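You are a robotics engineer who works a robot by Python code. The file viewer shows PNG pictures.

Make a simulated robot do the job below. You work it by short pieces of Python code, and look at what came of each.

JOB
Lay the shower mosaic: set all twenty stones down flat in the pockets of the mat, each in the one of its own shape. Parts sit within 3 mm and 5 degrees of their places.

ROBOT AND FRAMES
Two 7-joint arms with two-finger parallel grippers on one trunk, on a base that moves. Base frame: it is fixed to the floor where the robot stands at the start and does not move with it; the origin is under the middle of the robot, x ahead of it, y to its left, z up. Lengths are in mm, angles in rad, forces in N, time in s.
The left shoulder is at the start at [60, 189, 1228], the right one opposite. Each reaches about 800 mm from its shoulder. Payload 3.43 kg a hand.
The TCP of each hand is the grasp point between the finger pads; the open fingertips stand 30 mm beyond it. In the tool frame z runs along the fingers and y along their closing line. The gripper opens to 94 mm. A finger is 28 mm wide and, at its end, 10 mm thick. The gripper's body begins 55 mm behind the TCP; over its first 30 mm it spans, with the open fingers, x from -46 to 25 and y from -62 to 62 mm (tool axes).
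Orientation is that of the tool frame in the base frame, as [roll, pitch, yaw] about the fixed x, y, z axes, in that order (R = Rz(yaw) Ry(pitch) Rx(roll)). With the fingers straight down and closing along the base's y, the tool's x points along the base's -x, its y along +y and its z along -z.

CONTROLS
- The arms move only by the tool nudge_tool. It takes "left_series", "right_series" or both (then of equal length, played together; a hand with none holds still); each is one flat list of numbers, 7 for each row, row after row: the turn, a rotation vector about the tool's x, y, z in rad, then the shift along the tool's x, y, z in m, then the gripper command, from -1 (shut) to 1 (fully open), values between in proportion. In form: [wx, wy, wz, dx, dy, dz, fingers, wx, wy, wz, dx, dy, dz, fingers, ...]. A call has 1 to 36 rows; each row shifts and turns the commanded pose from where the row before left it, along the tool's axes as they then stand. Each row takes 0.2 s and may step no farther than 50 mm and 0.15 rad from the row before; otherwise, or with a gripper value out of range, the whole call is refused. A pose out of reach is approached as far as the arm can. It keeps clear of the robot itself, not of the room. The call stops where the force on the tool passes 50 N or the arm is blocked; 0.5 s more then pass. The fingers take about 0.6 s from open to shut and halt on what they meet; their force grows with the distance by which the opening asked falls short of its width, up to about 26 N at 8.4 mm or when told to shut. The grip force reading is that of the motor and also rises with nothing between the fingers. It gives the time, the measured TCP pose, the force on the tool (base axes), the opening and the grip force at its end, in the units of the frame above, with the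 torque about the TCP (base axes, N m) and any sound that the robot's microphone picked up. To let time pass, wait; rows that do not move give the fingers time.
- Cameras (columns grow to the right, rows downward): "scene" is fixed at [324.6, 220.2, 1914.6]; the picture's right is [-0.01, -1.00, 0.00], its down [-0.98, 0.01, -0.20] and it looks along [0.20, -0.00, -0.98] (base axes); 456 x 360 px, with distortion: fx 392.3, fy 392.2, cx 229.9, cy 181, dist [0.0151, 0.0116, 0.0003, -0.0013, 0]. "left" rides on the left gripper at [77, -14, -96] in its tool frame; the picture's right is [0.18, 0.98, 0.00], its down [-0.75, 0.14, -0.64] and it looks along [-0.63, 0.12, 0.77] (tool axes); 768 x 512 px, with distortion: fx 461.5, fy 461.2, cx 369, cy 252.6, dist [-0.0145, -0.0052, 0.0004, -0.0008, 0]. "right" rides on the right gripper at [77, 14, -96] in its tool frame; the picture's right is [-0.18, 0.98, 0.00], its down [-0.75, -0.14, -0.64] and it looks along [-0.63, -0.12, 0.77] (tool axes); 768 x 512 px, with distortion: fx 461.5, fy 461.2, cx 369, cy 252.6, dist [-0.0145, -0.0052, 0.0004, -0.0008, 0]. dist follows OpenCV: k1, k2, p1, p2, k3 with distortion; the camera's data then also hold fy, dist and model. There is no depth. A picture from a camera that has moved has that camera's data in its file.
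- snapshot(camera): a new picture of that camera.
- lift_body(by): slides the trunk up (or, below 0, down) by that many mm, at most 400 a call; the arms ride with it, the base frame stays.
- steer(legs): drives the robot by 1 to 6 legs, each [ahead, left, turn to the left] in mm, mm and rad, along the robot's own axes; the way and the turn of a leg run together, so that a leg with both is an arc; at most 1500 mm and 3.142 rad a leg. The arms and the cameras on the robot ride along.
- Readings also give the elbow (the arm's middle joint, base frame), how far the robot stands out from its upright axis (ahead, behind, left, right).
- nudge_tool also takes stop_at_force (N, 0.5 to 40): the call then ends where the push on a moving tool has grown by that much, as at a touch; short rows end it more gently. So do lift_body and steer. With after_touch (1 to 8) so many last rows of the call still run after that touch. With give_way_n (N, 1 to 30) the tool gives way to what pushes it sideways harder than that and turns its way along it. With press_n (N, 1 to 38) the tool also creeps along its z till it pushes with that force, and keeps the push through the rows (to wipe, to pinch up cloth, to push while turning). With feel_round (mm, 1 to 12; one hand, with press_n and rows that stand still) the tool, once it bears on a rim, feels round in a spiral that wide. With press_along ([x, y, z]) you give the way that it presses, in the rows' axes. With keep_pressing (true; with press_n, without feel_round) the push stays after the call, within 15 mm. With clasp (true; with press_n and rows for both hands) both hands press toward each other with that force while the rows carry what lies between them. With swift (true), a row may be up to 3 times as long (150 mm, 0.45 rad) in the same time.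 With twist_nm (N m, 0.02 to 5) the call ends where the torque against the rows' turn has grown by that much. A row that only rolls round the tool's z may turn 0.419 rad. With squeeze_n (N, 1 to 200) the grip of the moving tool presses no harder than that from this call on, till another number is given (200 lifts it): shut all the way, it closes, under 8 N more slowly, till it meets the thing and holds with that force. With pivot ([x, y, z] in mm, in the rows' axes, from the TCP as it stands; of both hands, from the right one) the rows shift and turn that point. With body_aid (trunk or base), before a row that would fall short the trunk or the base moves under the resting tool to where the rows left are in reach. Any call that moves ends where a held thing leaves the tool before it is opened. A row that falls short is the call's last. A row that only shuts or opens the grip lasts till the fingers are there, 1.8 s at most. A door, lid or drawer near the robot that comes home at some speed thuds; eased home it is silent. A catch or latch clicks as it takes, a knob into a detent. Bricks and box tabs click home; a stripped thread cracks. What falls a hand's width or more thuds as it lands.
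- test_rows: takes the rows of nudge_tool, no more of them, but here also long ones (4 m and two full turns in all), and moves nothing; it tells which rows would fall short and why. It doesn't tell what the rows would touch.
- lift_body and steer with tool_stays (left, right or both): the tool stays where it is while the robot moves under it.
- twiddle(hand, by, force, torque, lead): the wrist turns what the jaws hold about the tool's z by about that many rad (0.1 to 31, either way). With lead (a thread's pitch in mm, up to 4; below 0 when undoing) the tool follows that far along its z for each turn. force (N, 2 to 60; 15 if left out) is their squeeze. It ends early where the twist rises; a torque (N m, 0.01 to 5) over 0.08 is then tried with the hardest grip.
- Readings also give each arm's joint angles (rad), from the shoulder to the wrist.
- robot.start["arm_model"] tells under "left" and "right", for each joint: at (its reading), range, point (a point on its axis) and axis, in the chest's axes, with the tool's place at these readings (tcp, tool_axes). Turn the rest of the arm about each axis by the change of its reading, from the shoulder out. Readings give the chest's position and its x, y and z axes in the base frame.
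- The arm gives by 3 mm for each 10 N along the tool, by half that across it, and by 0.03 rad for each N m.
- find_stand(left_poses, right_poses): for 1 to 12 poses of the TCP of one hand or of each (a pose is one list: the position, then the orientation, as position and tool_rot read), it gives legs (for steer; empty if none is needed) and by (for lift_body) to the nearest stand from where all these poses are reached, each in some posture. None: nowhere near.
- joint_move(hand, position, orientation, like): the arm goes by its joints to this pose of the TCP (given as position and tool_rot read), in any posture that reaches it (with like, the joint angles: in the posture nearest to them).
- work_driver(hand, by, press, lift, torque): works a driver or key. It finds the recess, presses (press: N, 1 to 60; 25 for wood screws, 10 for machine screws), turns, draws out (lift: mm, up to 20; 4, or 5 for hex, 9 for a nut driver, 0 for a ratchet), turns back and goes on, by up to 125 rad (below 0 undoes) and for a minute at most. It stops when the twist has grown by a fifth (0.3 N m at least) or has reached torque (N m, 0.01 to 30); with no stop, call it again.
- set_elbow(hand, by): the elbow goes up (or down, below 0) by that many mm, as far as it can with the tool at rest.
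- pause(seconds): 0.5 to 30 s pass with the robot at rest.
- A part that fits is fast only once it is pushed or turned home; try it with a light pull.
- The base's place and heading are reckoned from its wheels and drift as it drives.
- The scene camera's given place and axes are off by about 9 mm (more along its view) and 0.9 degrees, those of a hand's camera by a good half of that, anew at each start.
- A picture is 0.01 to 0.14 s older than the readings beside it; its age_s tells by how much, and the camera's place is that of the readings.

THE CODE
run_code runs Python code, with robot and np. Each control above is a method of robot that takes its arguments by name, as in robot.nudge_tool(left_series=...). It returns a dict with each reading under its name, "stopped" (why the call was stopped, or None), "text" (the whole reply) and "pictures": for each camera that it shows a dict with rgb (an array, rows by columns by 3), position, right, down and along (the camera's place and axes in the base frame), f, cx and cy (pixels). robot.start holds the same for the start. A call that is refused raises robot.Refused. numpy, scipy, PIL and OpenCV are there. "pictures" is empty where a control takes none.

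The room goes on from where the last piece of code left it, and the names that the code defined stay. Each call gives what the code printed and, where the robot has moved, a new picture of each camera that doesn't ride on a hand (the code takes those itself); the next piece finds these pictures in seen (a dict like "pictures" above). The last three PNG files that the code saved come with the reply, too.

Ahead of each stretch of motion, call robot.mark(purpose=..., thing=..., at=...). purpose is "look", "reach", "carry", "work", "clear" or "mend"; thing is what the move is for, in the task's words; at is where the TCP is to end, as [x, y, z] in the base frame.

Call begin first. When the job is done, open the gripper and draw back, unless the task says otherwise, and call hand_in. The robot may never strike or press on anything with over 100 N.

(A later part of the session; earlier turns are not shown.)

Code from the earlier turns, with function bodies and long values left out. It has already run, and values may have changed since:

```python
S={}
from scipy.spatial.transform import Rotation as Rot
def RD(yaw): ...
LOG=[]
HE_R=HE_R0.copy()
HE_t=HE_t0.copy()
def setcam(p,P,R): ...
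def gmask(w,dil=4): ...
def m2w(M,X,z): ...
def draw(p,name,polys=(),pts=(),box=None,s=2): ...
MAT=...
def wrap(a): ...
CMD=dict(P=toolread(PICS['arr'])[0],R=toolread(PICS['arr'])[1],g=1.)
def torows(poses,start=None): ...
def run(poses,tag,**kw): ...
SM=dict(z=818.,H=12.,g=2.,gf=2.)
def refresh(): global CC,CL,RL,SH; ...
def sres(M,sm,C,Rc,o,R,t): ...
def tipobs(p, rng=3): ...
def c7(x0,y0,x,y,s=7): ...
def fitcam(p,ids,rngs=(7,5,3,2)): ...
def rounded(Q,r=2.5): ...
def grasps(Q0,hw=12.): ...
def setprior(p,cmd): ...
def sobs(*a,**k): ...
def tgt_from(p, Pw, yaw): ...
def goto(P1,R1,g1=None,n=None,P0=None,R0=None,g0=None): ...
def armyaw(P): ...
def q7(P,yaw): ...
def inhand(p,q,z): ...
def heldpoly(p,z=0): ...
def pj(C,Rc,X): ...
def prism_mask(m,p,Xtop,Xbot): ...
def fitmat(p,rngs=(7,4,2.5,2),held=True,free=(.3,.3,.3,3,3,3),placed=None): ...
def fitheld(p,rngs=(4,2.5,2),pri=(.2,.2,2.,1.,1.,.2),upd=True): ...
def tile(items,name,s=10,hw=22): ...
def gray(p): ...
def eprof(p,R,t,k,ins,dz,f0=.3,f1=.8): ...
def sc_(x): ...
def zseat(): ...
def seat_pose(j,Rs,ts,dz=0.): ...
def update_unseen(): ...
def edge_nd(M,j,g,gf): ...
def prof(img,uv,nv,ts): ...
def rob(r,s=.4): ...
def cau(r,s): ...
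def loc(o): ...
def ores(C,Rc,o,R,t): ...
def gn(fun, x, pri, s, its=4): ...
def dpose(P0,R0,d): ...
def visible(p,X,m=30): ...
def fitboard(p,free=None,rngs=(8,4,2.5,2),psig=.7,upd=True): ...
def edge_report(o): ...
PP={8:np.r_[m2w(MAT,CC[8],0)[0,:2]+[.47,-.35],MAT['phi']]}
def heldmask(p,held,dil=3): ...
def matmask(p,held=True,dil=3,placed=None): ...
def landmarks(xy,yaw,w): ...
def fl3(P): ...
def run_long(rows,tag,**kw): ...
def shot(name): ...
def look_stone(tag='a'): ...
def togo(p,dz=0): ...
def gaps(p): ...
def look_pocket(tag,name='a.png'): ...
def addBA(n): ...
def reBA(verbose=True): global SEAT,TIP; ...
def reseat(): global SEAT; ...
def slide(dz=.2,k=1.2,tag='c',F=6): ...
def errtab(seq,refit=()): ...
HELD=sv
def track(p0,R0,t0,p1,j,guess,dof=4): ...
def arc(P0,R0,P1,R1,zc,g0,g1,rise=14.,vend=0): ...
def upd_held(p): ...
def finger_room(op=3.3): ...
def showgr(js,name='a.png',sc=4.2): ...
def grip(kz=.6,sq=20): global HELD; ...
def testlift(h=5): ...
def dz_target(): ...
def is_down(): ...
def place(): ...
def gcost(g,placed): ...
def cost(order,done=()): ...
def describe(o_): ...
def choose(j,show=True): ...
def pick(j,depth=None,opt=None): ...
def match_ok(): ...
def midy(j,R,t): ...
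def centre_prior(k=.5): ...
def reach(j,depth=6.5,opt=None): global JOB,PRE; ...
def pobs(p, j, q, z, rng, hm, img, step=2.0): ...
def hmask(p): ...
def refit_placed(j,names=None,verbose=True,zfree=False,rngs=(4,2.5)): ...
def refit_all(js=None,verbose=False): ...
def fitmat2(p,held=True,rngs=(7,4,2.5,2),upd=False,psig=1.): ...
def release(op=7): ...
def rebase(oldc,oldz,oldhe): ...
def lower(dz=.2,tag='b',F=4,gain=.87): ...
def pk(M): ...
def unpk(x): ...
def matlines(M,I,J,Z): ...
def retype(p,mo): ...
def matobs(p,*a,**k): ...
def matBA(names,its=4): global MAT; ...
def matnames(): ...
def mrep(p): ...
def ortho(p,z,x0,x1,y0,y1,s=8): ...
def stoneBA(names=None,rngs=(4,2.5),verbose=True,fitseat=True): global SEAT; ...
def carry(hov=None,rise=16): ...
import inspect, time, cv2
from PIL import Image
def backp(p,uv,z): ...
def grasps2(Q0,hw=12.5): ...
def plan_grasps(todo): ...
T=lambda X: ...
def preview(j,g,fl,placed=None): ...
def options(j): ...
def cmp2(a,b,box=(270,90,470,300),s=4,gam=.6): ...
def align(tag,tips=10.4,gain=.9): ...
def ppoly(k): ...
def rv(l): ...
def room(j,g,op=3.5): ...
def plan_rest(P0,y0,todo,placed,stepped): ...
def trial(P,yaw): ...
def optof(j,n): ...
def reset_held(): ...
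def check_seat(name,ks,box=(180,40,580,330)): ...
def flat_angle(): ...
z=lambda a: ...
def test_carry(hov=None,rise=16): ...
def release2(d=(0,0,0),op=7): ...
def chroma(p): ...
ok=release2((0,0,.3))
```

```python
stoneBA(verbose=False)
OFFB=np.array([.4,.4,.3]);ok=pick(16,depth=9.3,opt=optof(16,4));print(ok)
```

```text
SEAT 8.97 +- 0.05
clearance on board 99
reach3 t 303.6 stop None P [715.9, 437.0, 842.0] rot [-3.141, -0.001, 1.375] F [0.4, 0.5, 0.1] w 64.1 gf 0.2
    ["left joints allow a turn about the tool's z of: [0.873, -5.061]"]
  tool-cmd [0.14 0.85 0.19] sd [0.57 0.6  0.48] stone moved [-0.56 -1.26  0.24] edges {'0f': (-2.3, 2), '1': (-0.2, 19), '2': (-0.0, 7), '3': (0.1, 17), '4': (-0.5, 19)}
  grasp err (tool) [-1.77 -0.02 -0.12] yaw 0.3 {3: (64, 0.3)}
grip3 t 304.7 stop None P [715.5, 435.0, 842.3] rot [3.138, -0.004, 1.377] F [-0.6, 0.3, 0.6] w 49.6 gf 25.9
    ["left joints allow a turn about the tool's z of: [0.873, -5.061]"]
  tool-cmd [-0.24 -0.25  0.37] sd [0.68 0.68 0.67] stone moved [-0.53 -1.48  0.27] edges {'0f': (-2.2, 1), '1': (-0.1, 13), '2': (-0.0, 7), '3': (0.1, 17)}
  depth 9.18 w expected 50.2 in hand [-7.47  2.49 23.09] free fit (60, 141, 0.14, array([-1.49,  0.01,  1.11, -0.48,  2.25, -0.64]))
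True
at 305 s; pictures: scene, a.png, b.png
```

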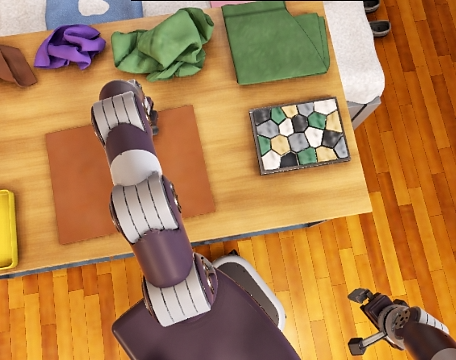

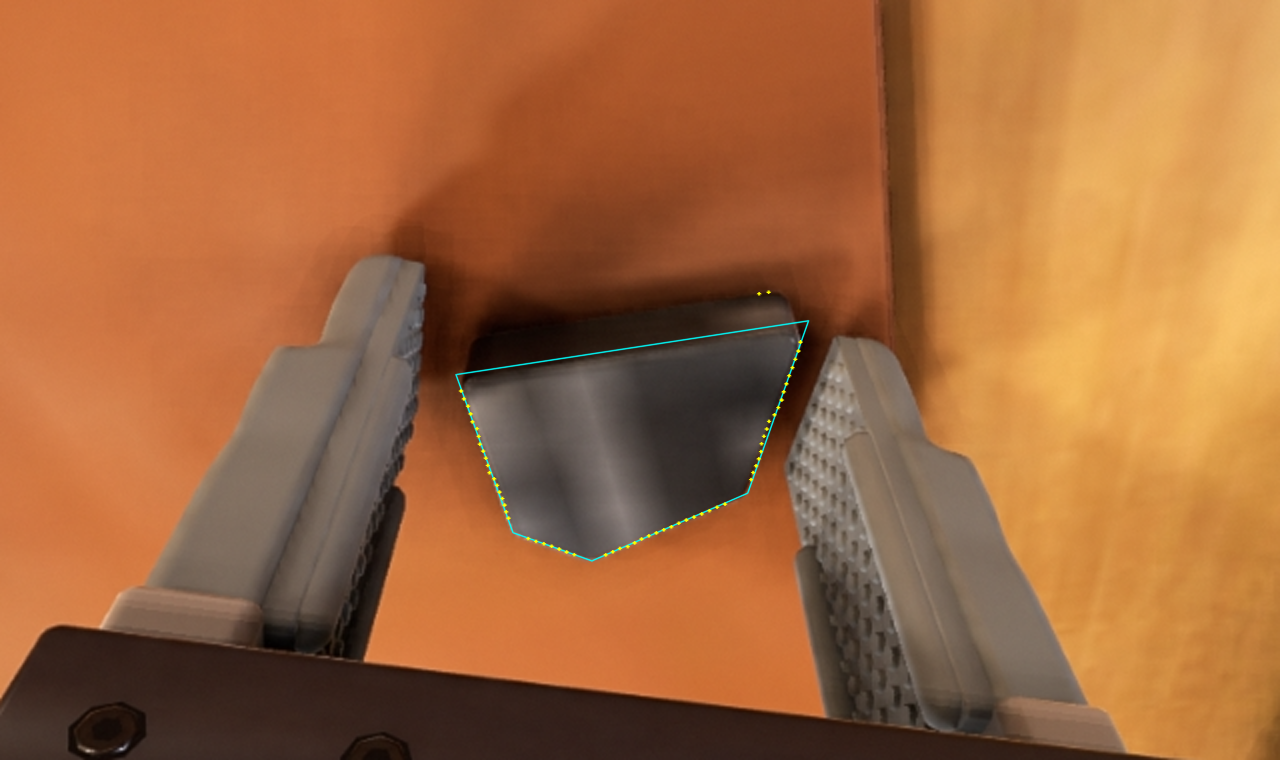

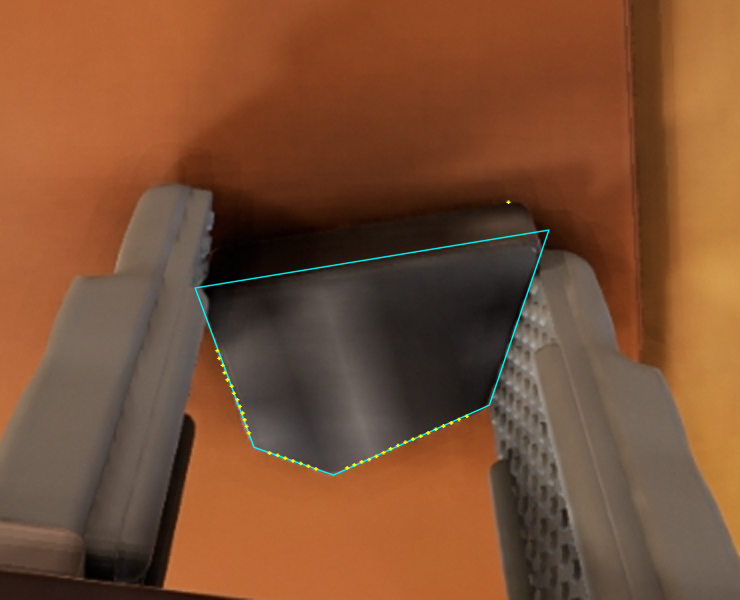

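```python
def bright(p,gam=.45):
    q=dict(p);q['rgb']=(255*(cv2.GaussianBlur(p['rgb'].astype(np.float32),(0,0),.5)/255.)**gam).astype(np.uint8);return q
pg=HELD['p'];res={}
for q,nm in((bright(pg),'bright'),(chroma(pg),'chroma')):
    h=fitheld(q,rngs=(4,3,2),pri=(.5,.8,1.,1.,1.,.5),upd=False);res[nm]=q;print(nm,h,edge_report(dict(q['ho'],r=sres(MAT,SM,HE_t,HE_R,q['ho'],HELD['R'],HELD['t']))))
print(flat_angle(),midy(16,HELD['R'],HELD['t']))
draw(res['bright'],'a.png',[(heldpoly(pg),(0,255,255))],[(res['bright']['ho']['uv'],(255,255,0)),(res['chroma']['ho']['uv'],(255,0,255))],box=(270,110,480,290),s=5)
```

```text
bright (88, 141, 0.16, array([-0.73, -0.19,  0.47, -0.13,  0.33,  1.17])) {'0f': (-0.9, 33), '1': (1.0, 19), '2': (-0.1, 10), '3': (-0.0, 26)}
chroma (102, 141, 0.19, array([-0.82, -0.17,  0.49,  0.06,  0.03,  1.18])) {'0f': (-0.8, 47), '1': (1.0, 19), '2': (0.9, 10), '3': (-0.1, 26)}
0.7965815750896981 (np.float64(-0.15054643148578783), np.float64(50.38985939506145))
at 305 s; pictures: a.png
```

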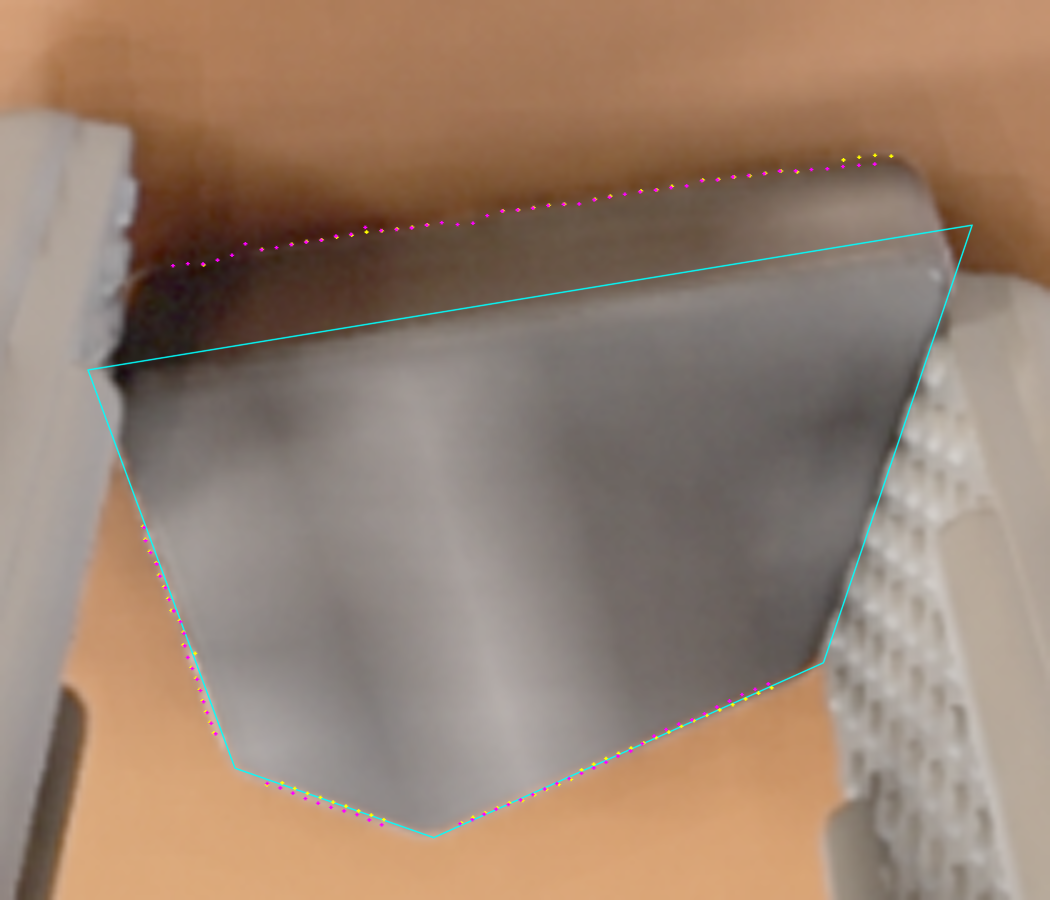

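```python
HELD['t']=HELD['t']+[-.5,-.05,.25];HELD['R']=Rot.from_rotvec([0,0,.0117]).as_matrix()@HELD['R'];print(flat_angle(),midy(16,HELD['R'],HELD['t']))
HELD0=(HELD['R'].copy(),HELD['t'].copy());OFF=np.array([.8,.1,.5])
if test_carry():
    p=carry();print(flat_angle(),HELD['t']-HELD0[1]);Image.fromarray(cmp2('s3g','c3a',box=(270,100,480,290),gam=.6)).save('b.png')
```

```text
0.12622095478663395 (np.float64(-0.19097680311401533), np.float64(50.24657822375956))
18 419 {(-1, 17): -12.3, (1, 15): -8.9, (1, 11): 3.9} every row is in reach
carry3 t 308.7 stop None P [611.6, 20.0, 861.3] rot [3.139, 0.0, 2.948] F [0.5, 0.2, -0.3] w 49.6 gf 26.0
    ["left joints allow a turn about the tool's z of: [3.491, -2.443]"]
   mat n=182 med=0.54 sd=[0.14 0.15 0.2 ] stones={12: (5, 0.3), 17: (15, 0.0), 18: (27, 0.1), 15: (23, 0.1), 10: (21, 0.1), 11: (7, 0.3)} tool-cmd [ 0.68 -0.64  0.46]
   held check (103, 141, 0.14, array([-0.57, -0.34,  0.52,  0.14,  0.72,  0.01]))
   to go [  0.01   0.83 -12.42] yaw 0.08 gaps [ 1.06 -0.01  0.44  1.28  1.71] tips over ribs 12.44
   held (100, 141, 0.15, array([-0.51, -0.32,  0.51,  0.09,  0.31,  0.13])) to go [ -0.43   1.23 -11.9 ] yaw 0.16
   mid (np.float64(-0.51), 0.1) finger room {(-1, 17): -12.0, (1, 15): -9.1} to go [ -0.47   1.02 -11.9 ]
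0.05432887178305312 [-0.51 -0.11  0.51]
at 309 s; pictures: scene, a.png, b.png
```

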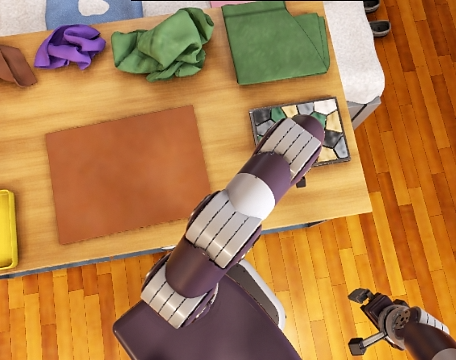

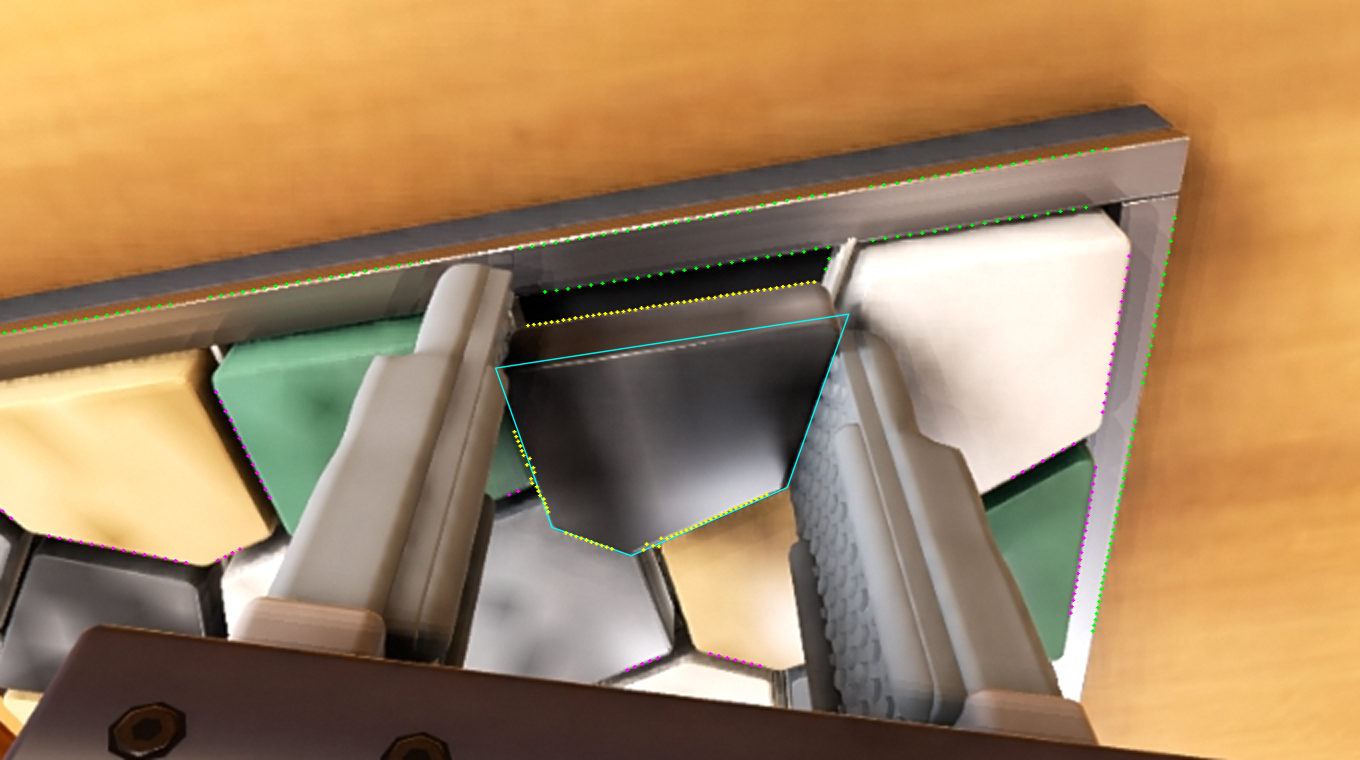

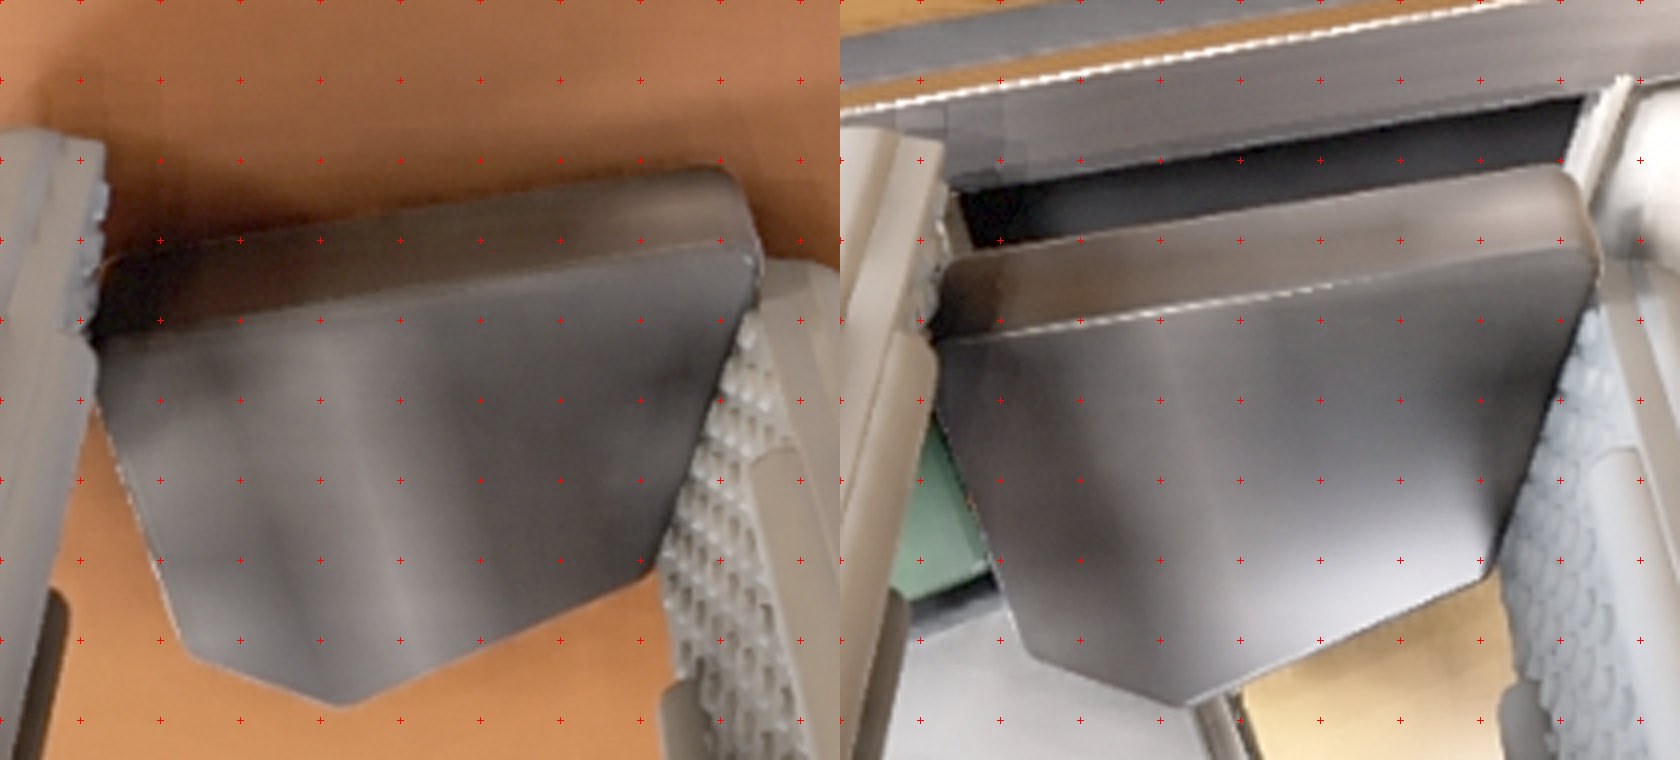

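```python
HELD['R'],HELD['t']=HELD0[0].copy(),HELD0[1]+[-.1,0,.05];print(centre_prior(.4),togo(p))
p=align('b',tips=10.4,gain=.85)
```

```text
(np.float64(-0.19), 0.1) (array([ -0.11,   0.73, -12.37]), np.float64(0.0014797658545724346))
align3 t 309.4 stop None P [610.4, 19.7, 859.4] rot [3.139, 0.0, 2.948] F [-0.2, 0.4, 0.3] w 49.6 gf 25.3
    ["left joints allow a turn about the tool's z of: [3.491, -2.443]"]
   mat n=180 med=0.61 sd=[0.14 0.15 0.2 ] stones={17: (14, 0.1), 18: (27, 0.1), 15: (22, 0.2), 10: (20, 0.1), 11: (7, 0.3)} tool-cmd [ 0.72 -0.25  0.45]
   held check (103, 141, 0.1, array([-0.46, -0.27,  0.6 ,  0.56,  0.34,  0.43]))
   to go [ -0.03  -0.3  -10.31] yaw 0.08 gaps [1.27 1.1  0.93 0.69 0.6 ] tips over ribs 10.39
at 309 s; pictures: scene, b.png
```

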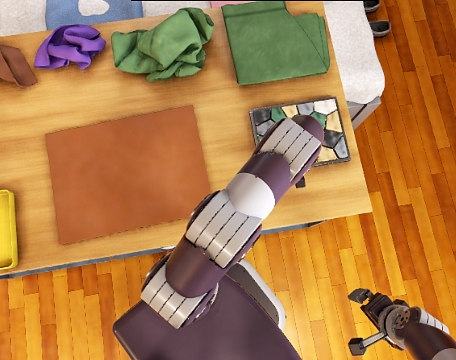

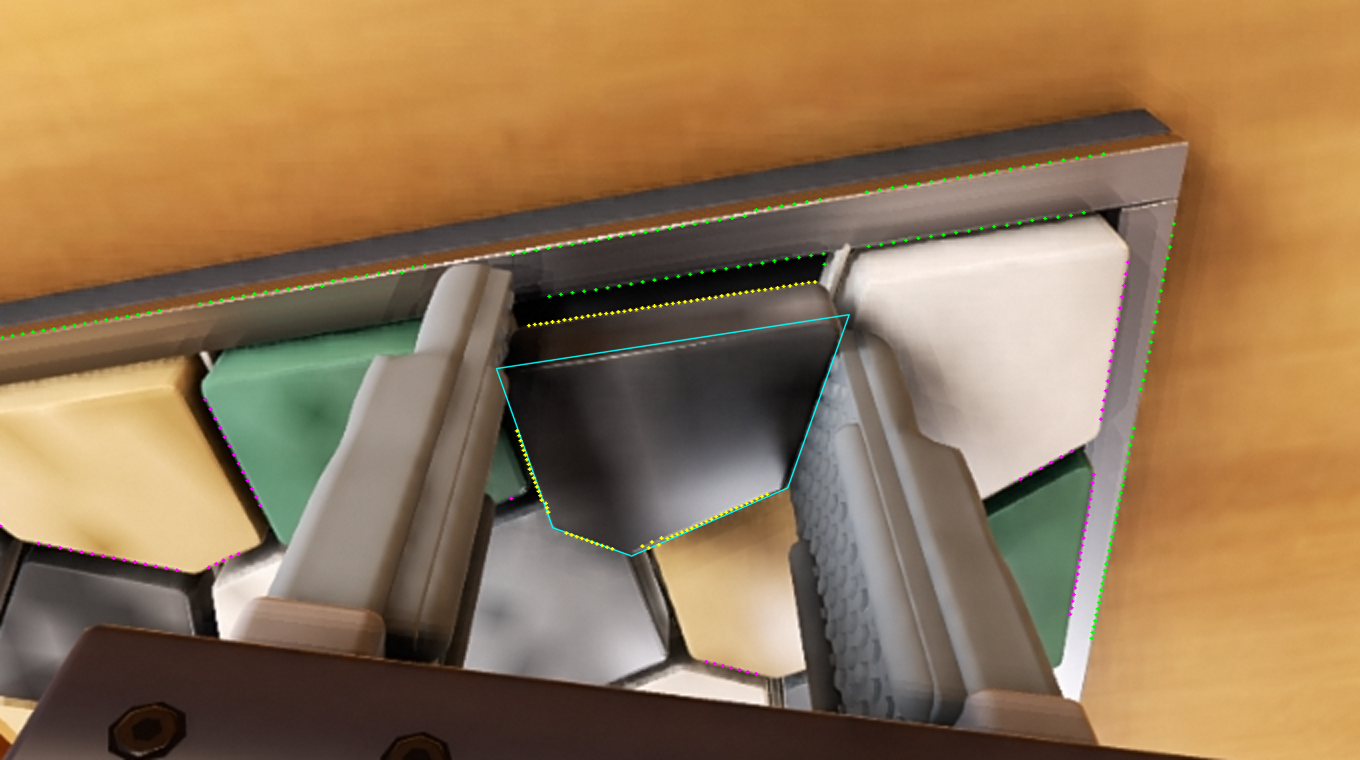

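```python
ok=release2((0,0,0));print(ok);check_seat('r3',[16,17,15,11,12])
```

```text
rel3 t 310.2 stop None P [610.3, 20.0, 859.3] rot [3.139, 0.009, 2.948] F [-1.1, -0.3, 0.1] w 56.2 gf 0.1
    ["left joints allow a turn about the tool's z of: [3.491, -2.443]"]
   mat n=149 med=0.39 sd=[0.15 0.16 0.2 ] stones={17: (12, 0.0), 18: (22, 0.1), 15: (21, 0.2), 10: (13, 0.2), 11: (10, 0.4), 16: (18, 0.2)} tool-cmd [0.79 0.25 0.24]
   stone moved [-0.26 -0.08 -9.32  0.2 ] corr {0: 0.99, 1: 0.97, 2: -0.81, 3: 0.94} top over seat 0.99 off centre [-0.23  0.2 ] turn 0.3
True
at 310 s; pictures: scene, c.png, a.png
```

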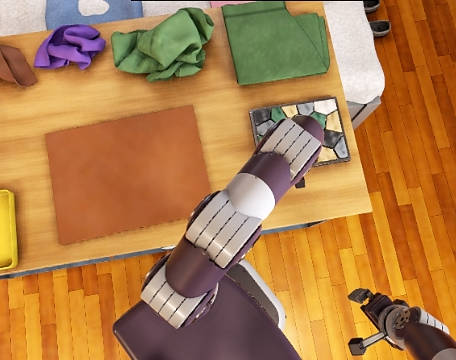

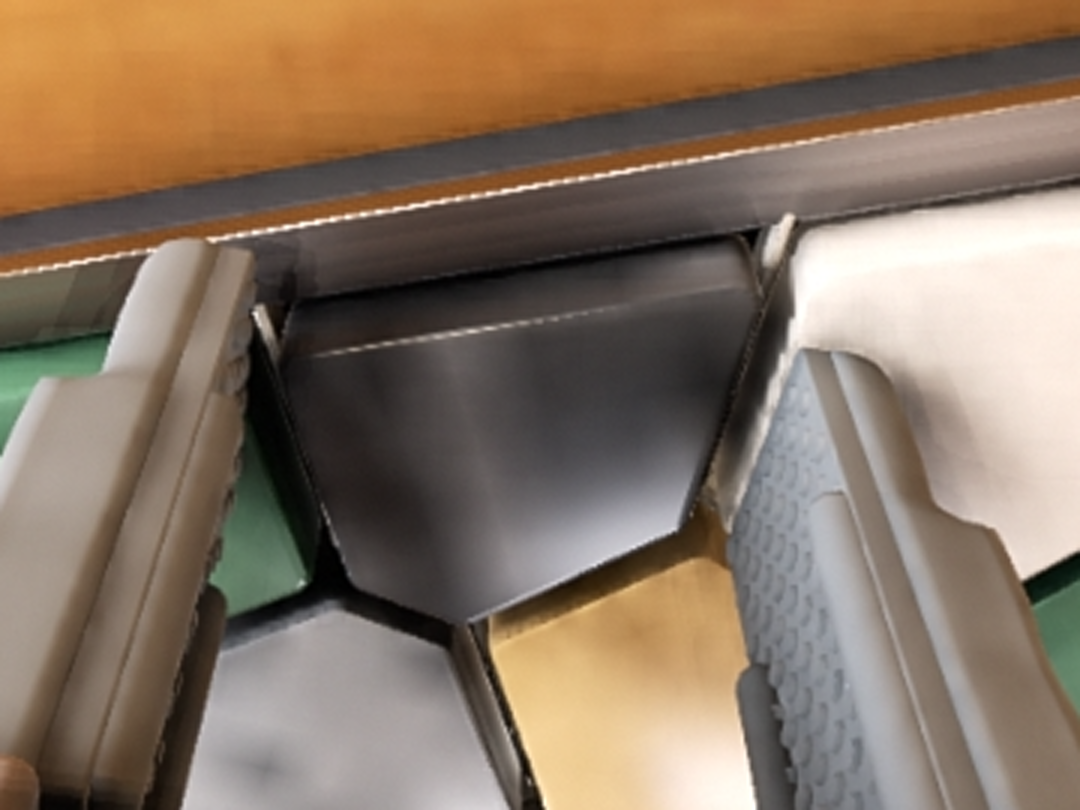

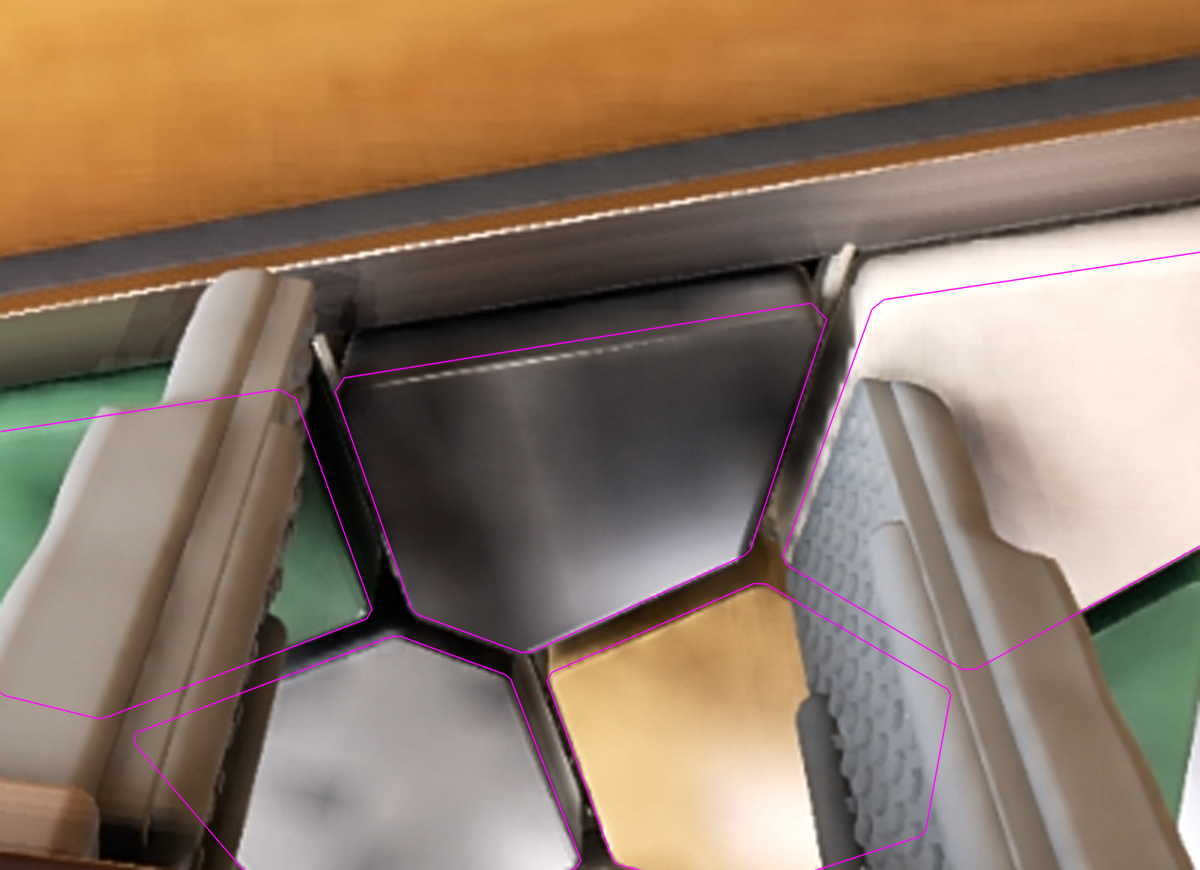

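```python
X=np.vstack([ppoly(k) for k in range(20)]);mk=gmask(94,3);res=[]
for x in (500,530,560):
  for y in (40,80,120):
    for z in (1000,1040):
      for yaw in (-.2,-.4,-.6):
        for tilt in (0,.15,.3,.45):
            R=RD(yaw)@Rot.from_rotvec([0,-tilt,0]).as_matrix();q={};setcam(q,np.array([x,y,z],float),R);uv=pj(q['C'],q['Rc'],X)
            ins=(uv[:,0]>4)&(uv[:,0]<763)&(uv[:,1]>4)&(uv[:,1]<507);u=np.clip(uv,0,[767,511]).astype(int);vis=ins&(mk[u[:,1],u[:,0]]==0)
            res.append((vis.mean(),x,y,z,yaw,tilt,R[:,2].round(2)))
res.sort(key=lambda r:(-round(r[0],2),r[5],r[1],-r[2]))
for r_ in res[:15]: print(r_)
```

```text
(np.float64(0.9854368932038835), 530, 40, 1040, -0.4, 0.3, array([ 0.27, -0.12, -0.96]))
(np.float64(0.9902912621359223), 500, 40, 1040, -0.2, 0.45, array([ 0.43, -0.09, -0.9 ]))
(np.float64(0.9902912621359223), 500, 40, 1040, -0.4, 0.45, array([ 0.4 , -0.17, -0.9 ]))
(np.float64(0.9805825242718447), 500, 80, 1040, -0.6, 0.3, array([ 0.24, -0.17, -0.96]))
(np.float64(0.9805825242718447), 500, 80, 1040, -0.6, 0.45, array([ 0.36, -0.25, -0.9 ]))
(np.float64(0.9805825242718447), 500, 40, 1040, -0.6, 0.45, array([ 0.36, -0.25, -0.9 ]))
(np.float64(0.9660194174757282), 500, 120, 1040, -0.6, 0.15, array([ 0.12, -0.08, -0.99]))
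(np.float64(0.9660194174757282), 500, 120, 1040, -0.6, 0.3, array([ 0.24, -0.17, -0.96]))
(np.float64(0.970873786407767), 530, 40, 1040, -0.6, 0.3, array([ 0.24, -0.17, -0.96]))
(np.float64(0.970873786407767), 500, 120, 1040, -0.6, 0.45, array([ 0.36, -0.25, -0.9 ]))
(np.float64(0.970873786407767), 500, 80, 1000, -0.6, 0.45, array([ 0.36, -0.25, -0.9 ]))
(np.float64(0.970873786407767), 500, 80, 1040, -0.4, 0.45, array([ 0.4 , -0.17, -0.9 ]))
(np.float64(0.970873786407767), 500, 40, 1000, -0.4, 0.45, array([ 0.4 , -0.17, -0.9 ]))
(np.float64(0.9660194174757282), 530, 40, 1000, -0.2, 0.45, array([ 0.43, -0.09, -0.9 ]))
(np.float64(0.970873786407767), 530, 40, 1000, -0.4, 0.45, array([ 0.4 , -0.17, -0.9 ]))
at 310 s; pictures: none, as the robot has not moved
```

```python
P0=CMD['P'].copy();R0=CMD['R'].copy();P1=np.array([500.,80.,1040.]);R1=RD(-.6)@Rot.from_rotvec([0,-.3,0]).as_matrix();w=Rot.from_matrix(R0.T@R1).as_rotvec();g0=CMD['g']
rows=[]
for a,b in((0,.03),(0,.12),(.08,.28),(.24,.47),(.45,.66),(.66,.81),(.84,.92),(.95,.98),(1,1)):
    rows.append((np.r_[P0[:2]+(P1-P0)[:2]*a,P0[2]+(P1[2]-P0[2])*b],R0@Rot.from_rotvec(w*a).as_matrix(),g0+(1-g0)*min(1,a*1.4)))
t=robot.test_rows(left_series=torows(rows))['text'];print(t)
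if t.startswith('every'):
    robot.mark(purpose='clear',thing='finished mosaic',at=fl3(P1))
    run(rows,'clear');pf=shot('final')
    print(fitmat2(pf,held=False,rngs=(5,3,2),psig=1.5),pf['TP']-CMD['P'])
    uv=pj(pf['C'],pf['Rc'],X);x0,y0=np.maximum(uv.min(0)-25,0).astype(int);x1,y1=np.minimum(uv.max(0)+25,[768,512]).astype(int)
    draw(pf,'a.png',[],box=(x0,y0,x1,y1),s=4);draw(pf,'b.png',[(ppoly(k),(255,0,255)) for k in range(20)],box=(x0,y0,x1,y1),s=4)
```

```text
every row is in reach
clear t 312.4 stop None P [500.0, 76.4, 1037.0] rot [3.14, 0.306, 2.539] F [-0.8, -0.4, -0.8] w 91.7 gf 0.2
    ["left joints allow a turn about the tool's z of: [5.934, -2.443]"]
mat n=166 med=0.26 sd=[0.41 0.35 0.47] stones={8: (42, 0.4), 12: (36, 0.1), 19: (20, 0.4), 9: (44, 0.4), 17: (34, 0.2), 18: (32, 0.3), 3: (29, 0.4), 15: (27, 0.3), 4: (41, 0.4), 14: (22, 0.2), 1: (21, 0.1), 10: (15, 0.3), 11: (34, 0.1), 5: (39, 0.1), 2: (29, 0.4), 6: (34, 0.1), 13: (37, 0.1), 7: (24, 0.1), 16: (32, 0.4)} [ 0.56 -0.77 -0.72]
at 312 s; pictures: scene, a.png, b.png
```

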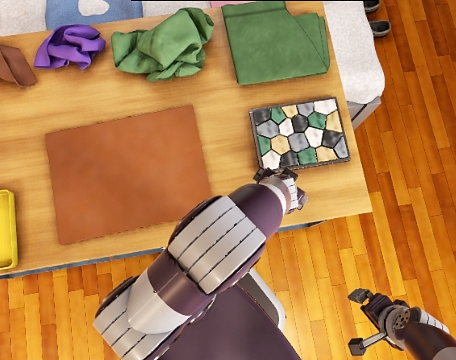

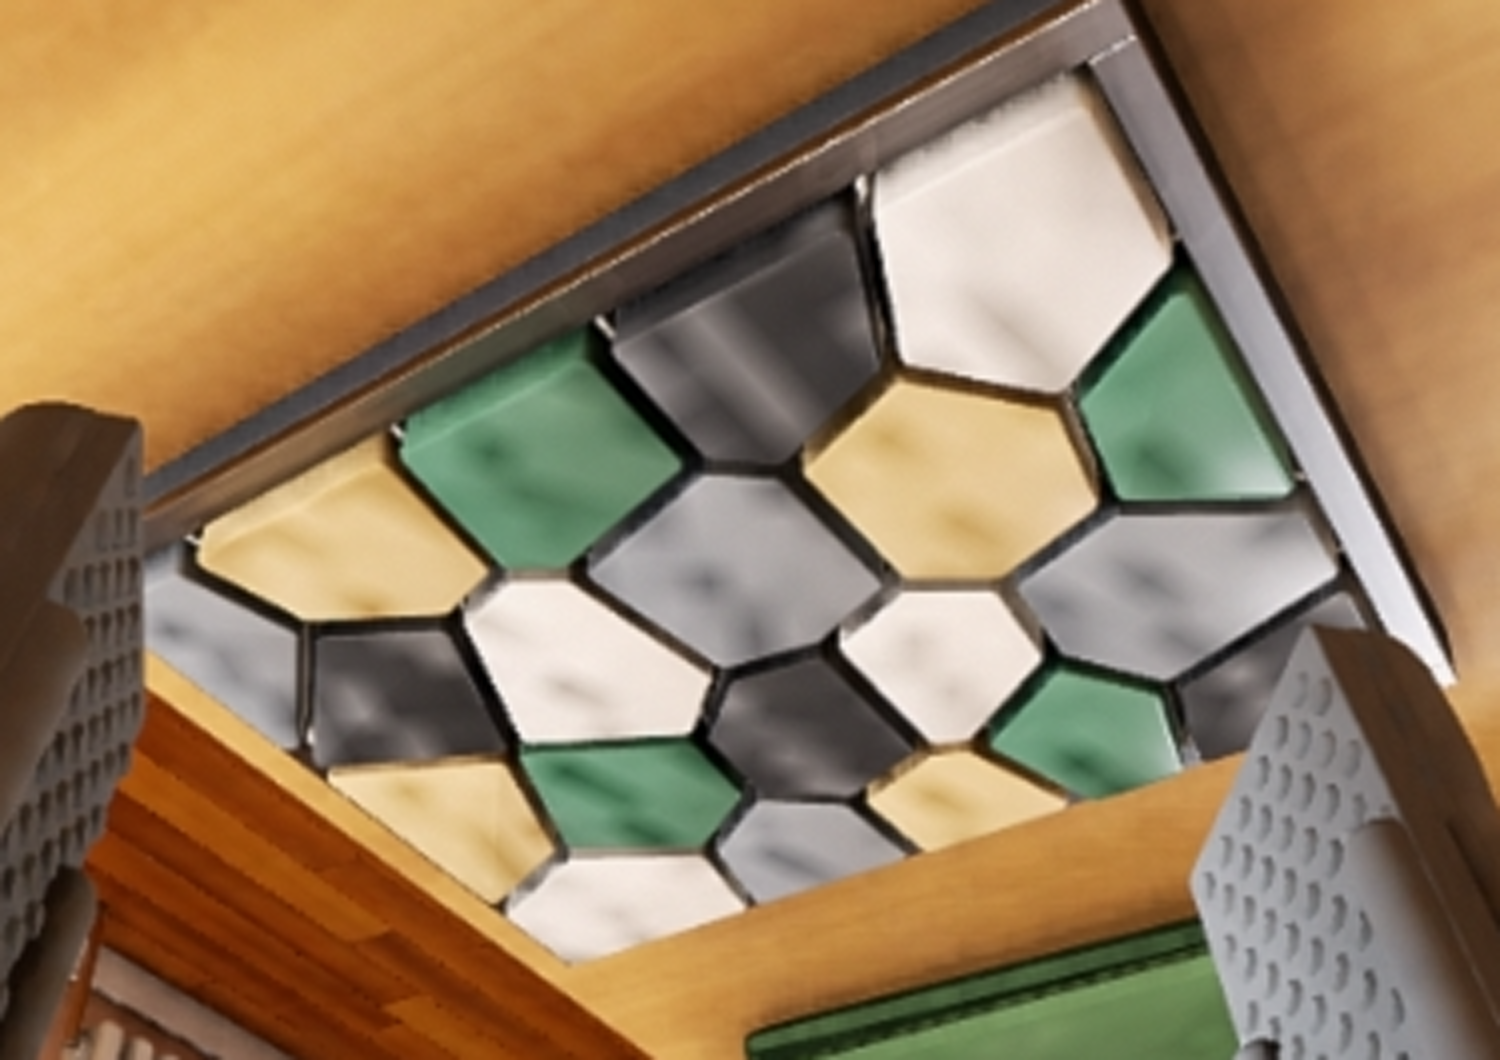

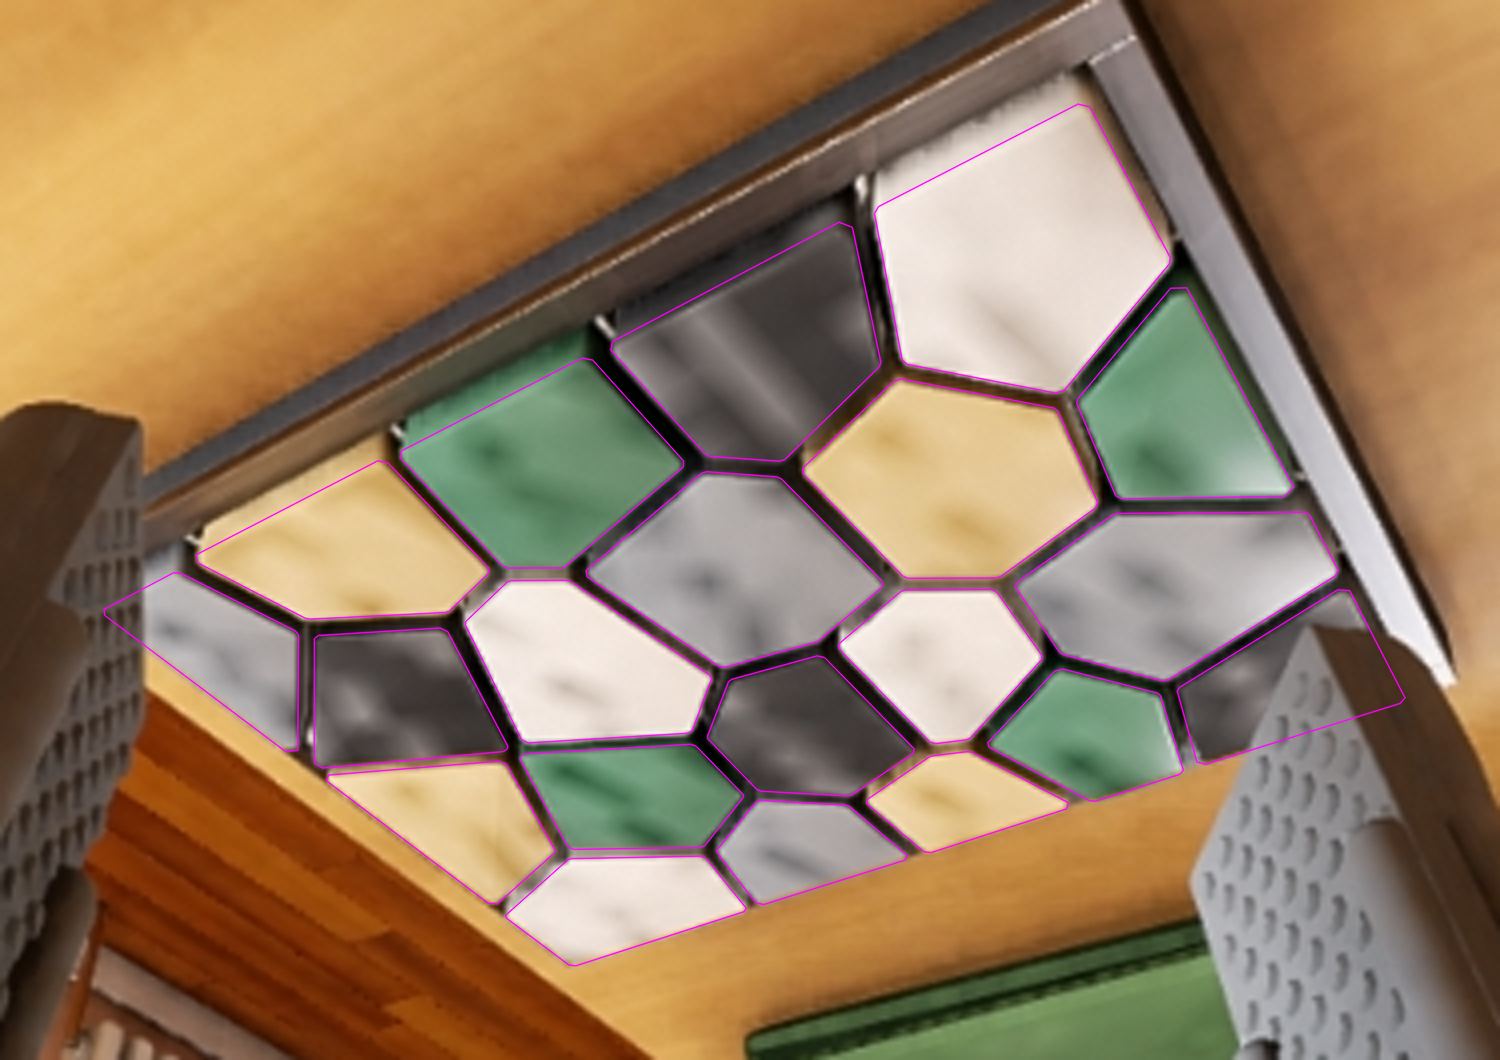

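```python
stoneBA(verbose=False)
for j in range(20): print(j,'off %.1f mm'%np.linalg.norm(PP[j][:2]-m2w(MAT,CC[j],0)[0,:2]),'turn %.1f'%np.degrees(wrap(PP[j][2]-MAT['phi'])),end=' | ')
r=robot.snapshot(camera='scene');im=r['pictures']['scene']['rgb']
z=lambda a: cv2.resize(a[0:280,0:400],None,fx=3,fy=3,interpolation=cv2.INTER_CUBIC)
Image.fromarray(np.vstack([z(S['scene']['rgb']),z(im)])).save('a.png')
print('\nmax force seen',max(np.linalg.norm(l['left_contact_force']) for l in LOG),[ (l['tag'],l['stopped']) for l in LOG if l['stopped']])
```

```text
SEAT 8.96 +- 0.05
0 off 0.1 mm turn -0.4 | 1 off 0.5 mm turn 0.1 | 2 off 0.0 mm turn 0.4 | 3 off 0.5 mm turn -0.3 | 4 off 0.1 mm turn 0.2 | 5 off 0.2 mm turn -0.5 | 6 off 0.5 mm turn 0.3 | 7 off 0.2 mm turn -0.0 | 8 off 0.1 mm turn -0.3 | 9 off 0.6 mm turn -0.0 | 10 off 0.2 mm turn -0.1 | 11 off 0.2 mm turn 0.0 | 12 off 0.4 mm turn -0.1 | 13 off 0.1 mm turn -0.1 | 14 off 0.3 mm turn 0.7 | 15 off 0.6 mm turn -0.2 | 16 off 0.2 mm turn 0.1 | 17 off 0.3 mm turn -0.3 | 18 off 1.1 mm turn -0.2 | 19 off 0.5 mm turn 0.1 | 
max force seen 4.36692111217961 [('set19', "stopped in row 5 (left hand): the force on the tool changed by as much as was asked; the commanded pose now lies on the row's line, as far along as the tool got"), ('set19b', "stopped in row 3 (left hand): the force on the tool changed by as much as was asked; the commanded pose now lies on the row's line, as far along as the tool got"), ('set19c', "stopped in row 3 (left hand): the force on the tool changed by as much as was asked; the commanded pose now lies on the row's line, as far along as the tool got"), ('set9', "stopped in row 4 (left hand): the force on the tool changed by as much as was asked; the commanded pose now lies on the row's line, as far along as the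 tool got"), ('set7', "stopped in row 4 (left hand): the force on the tool changed by as much as was asked; the commanded pose now lies on the row's line, as far along as the tool got"), ('carry15', 'stopped in row 8 (left hand): the held thing left the tool; the commanded pose is now the measured one'), ('carry6', 'stopped in row 12 (left hand): the held thing left the tool; the commanded pose is now the measured one'), ('carry1', 'stopped in row 10 (left hand): the held thing left the tool; the commanded pose is now the measured one')]
at 312 s; pictures: a.png
```

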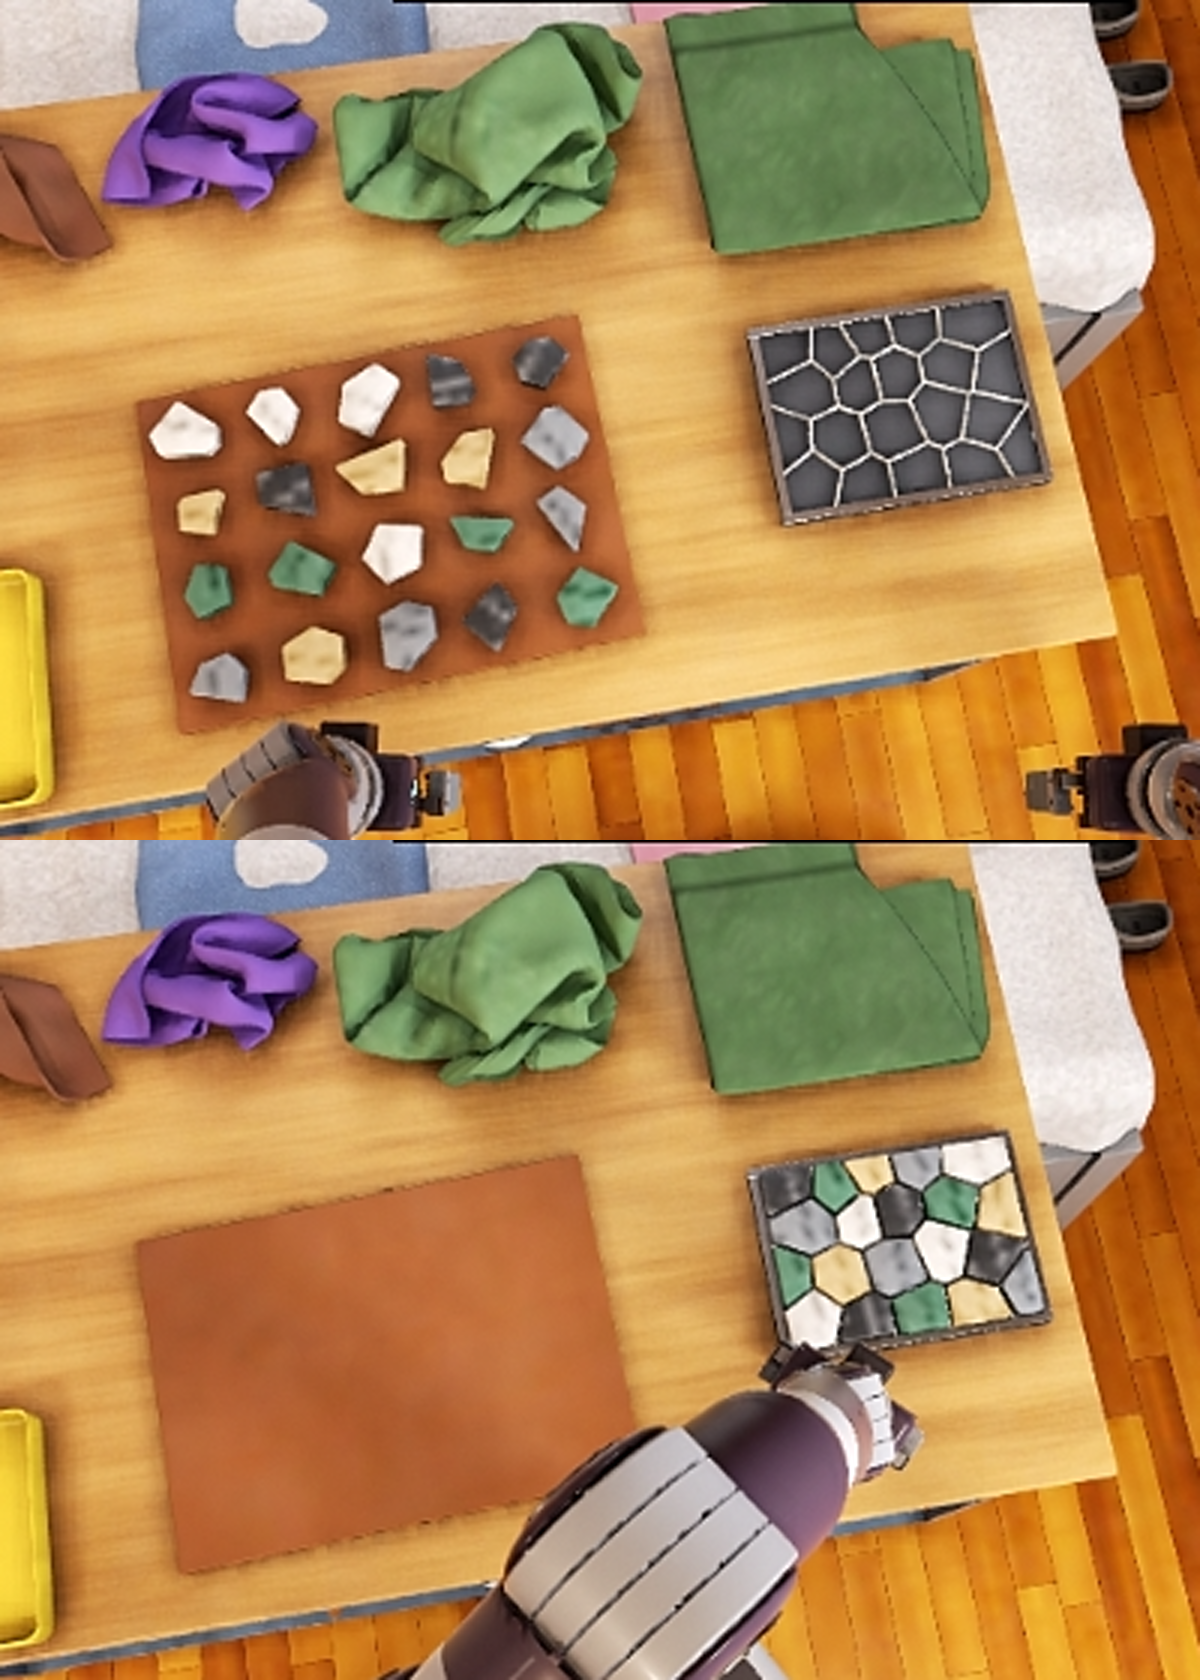

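Request:
hand_in()

```text
Handed in.
```

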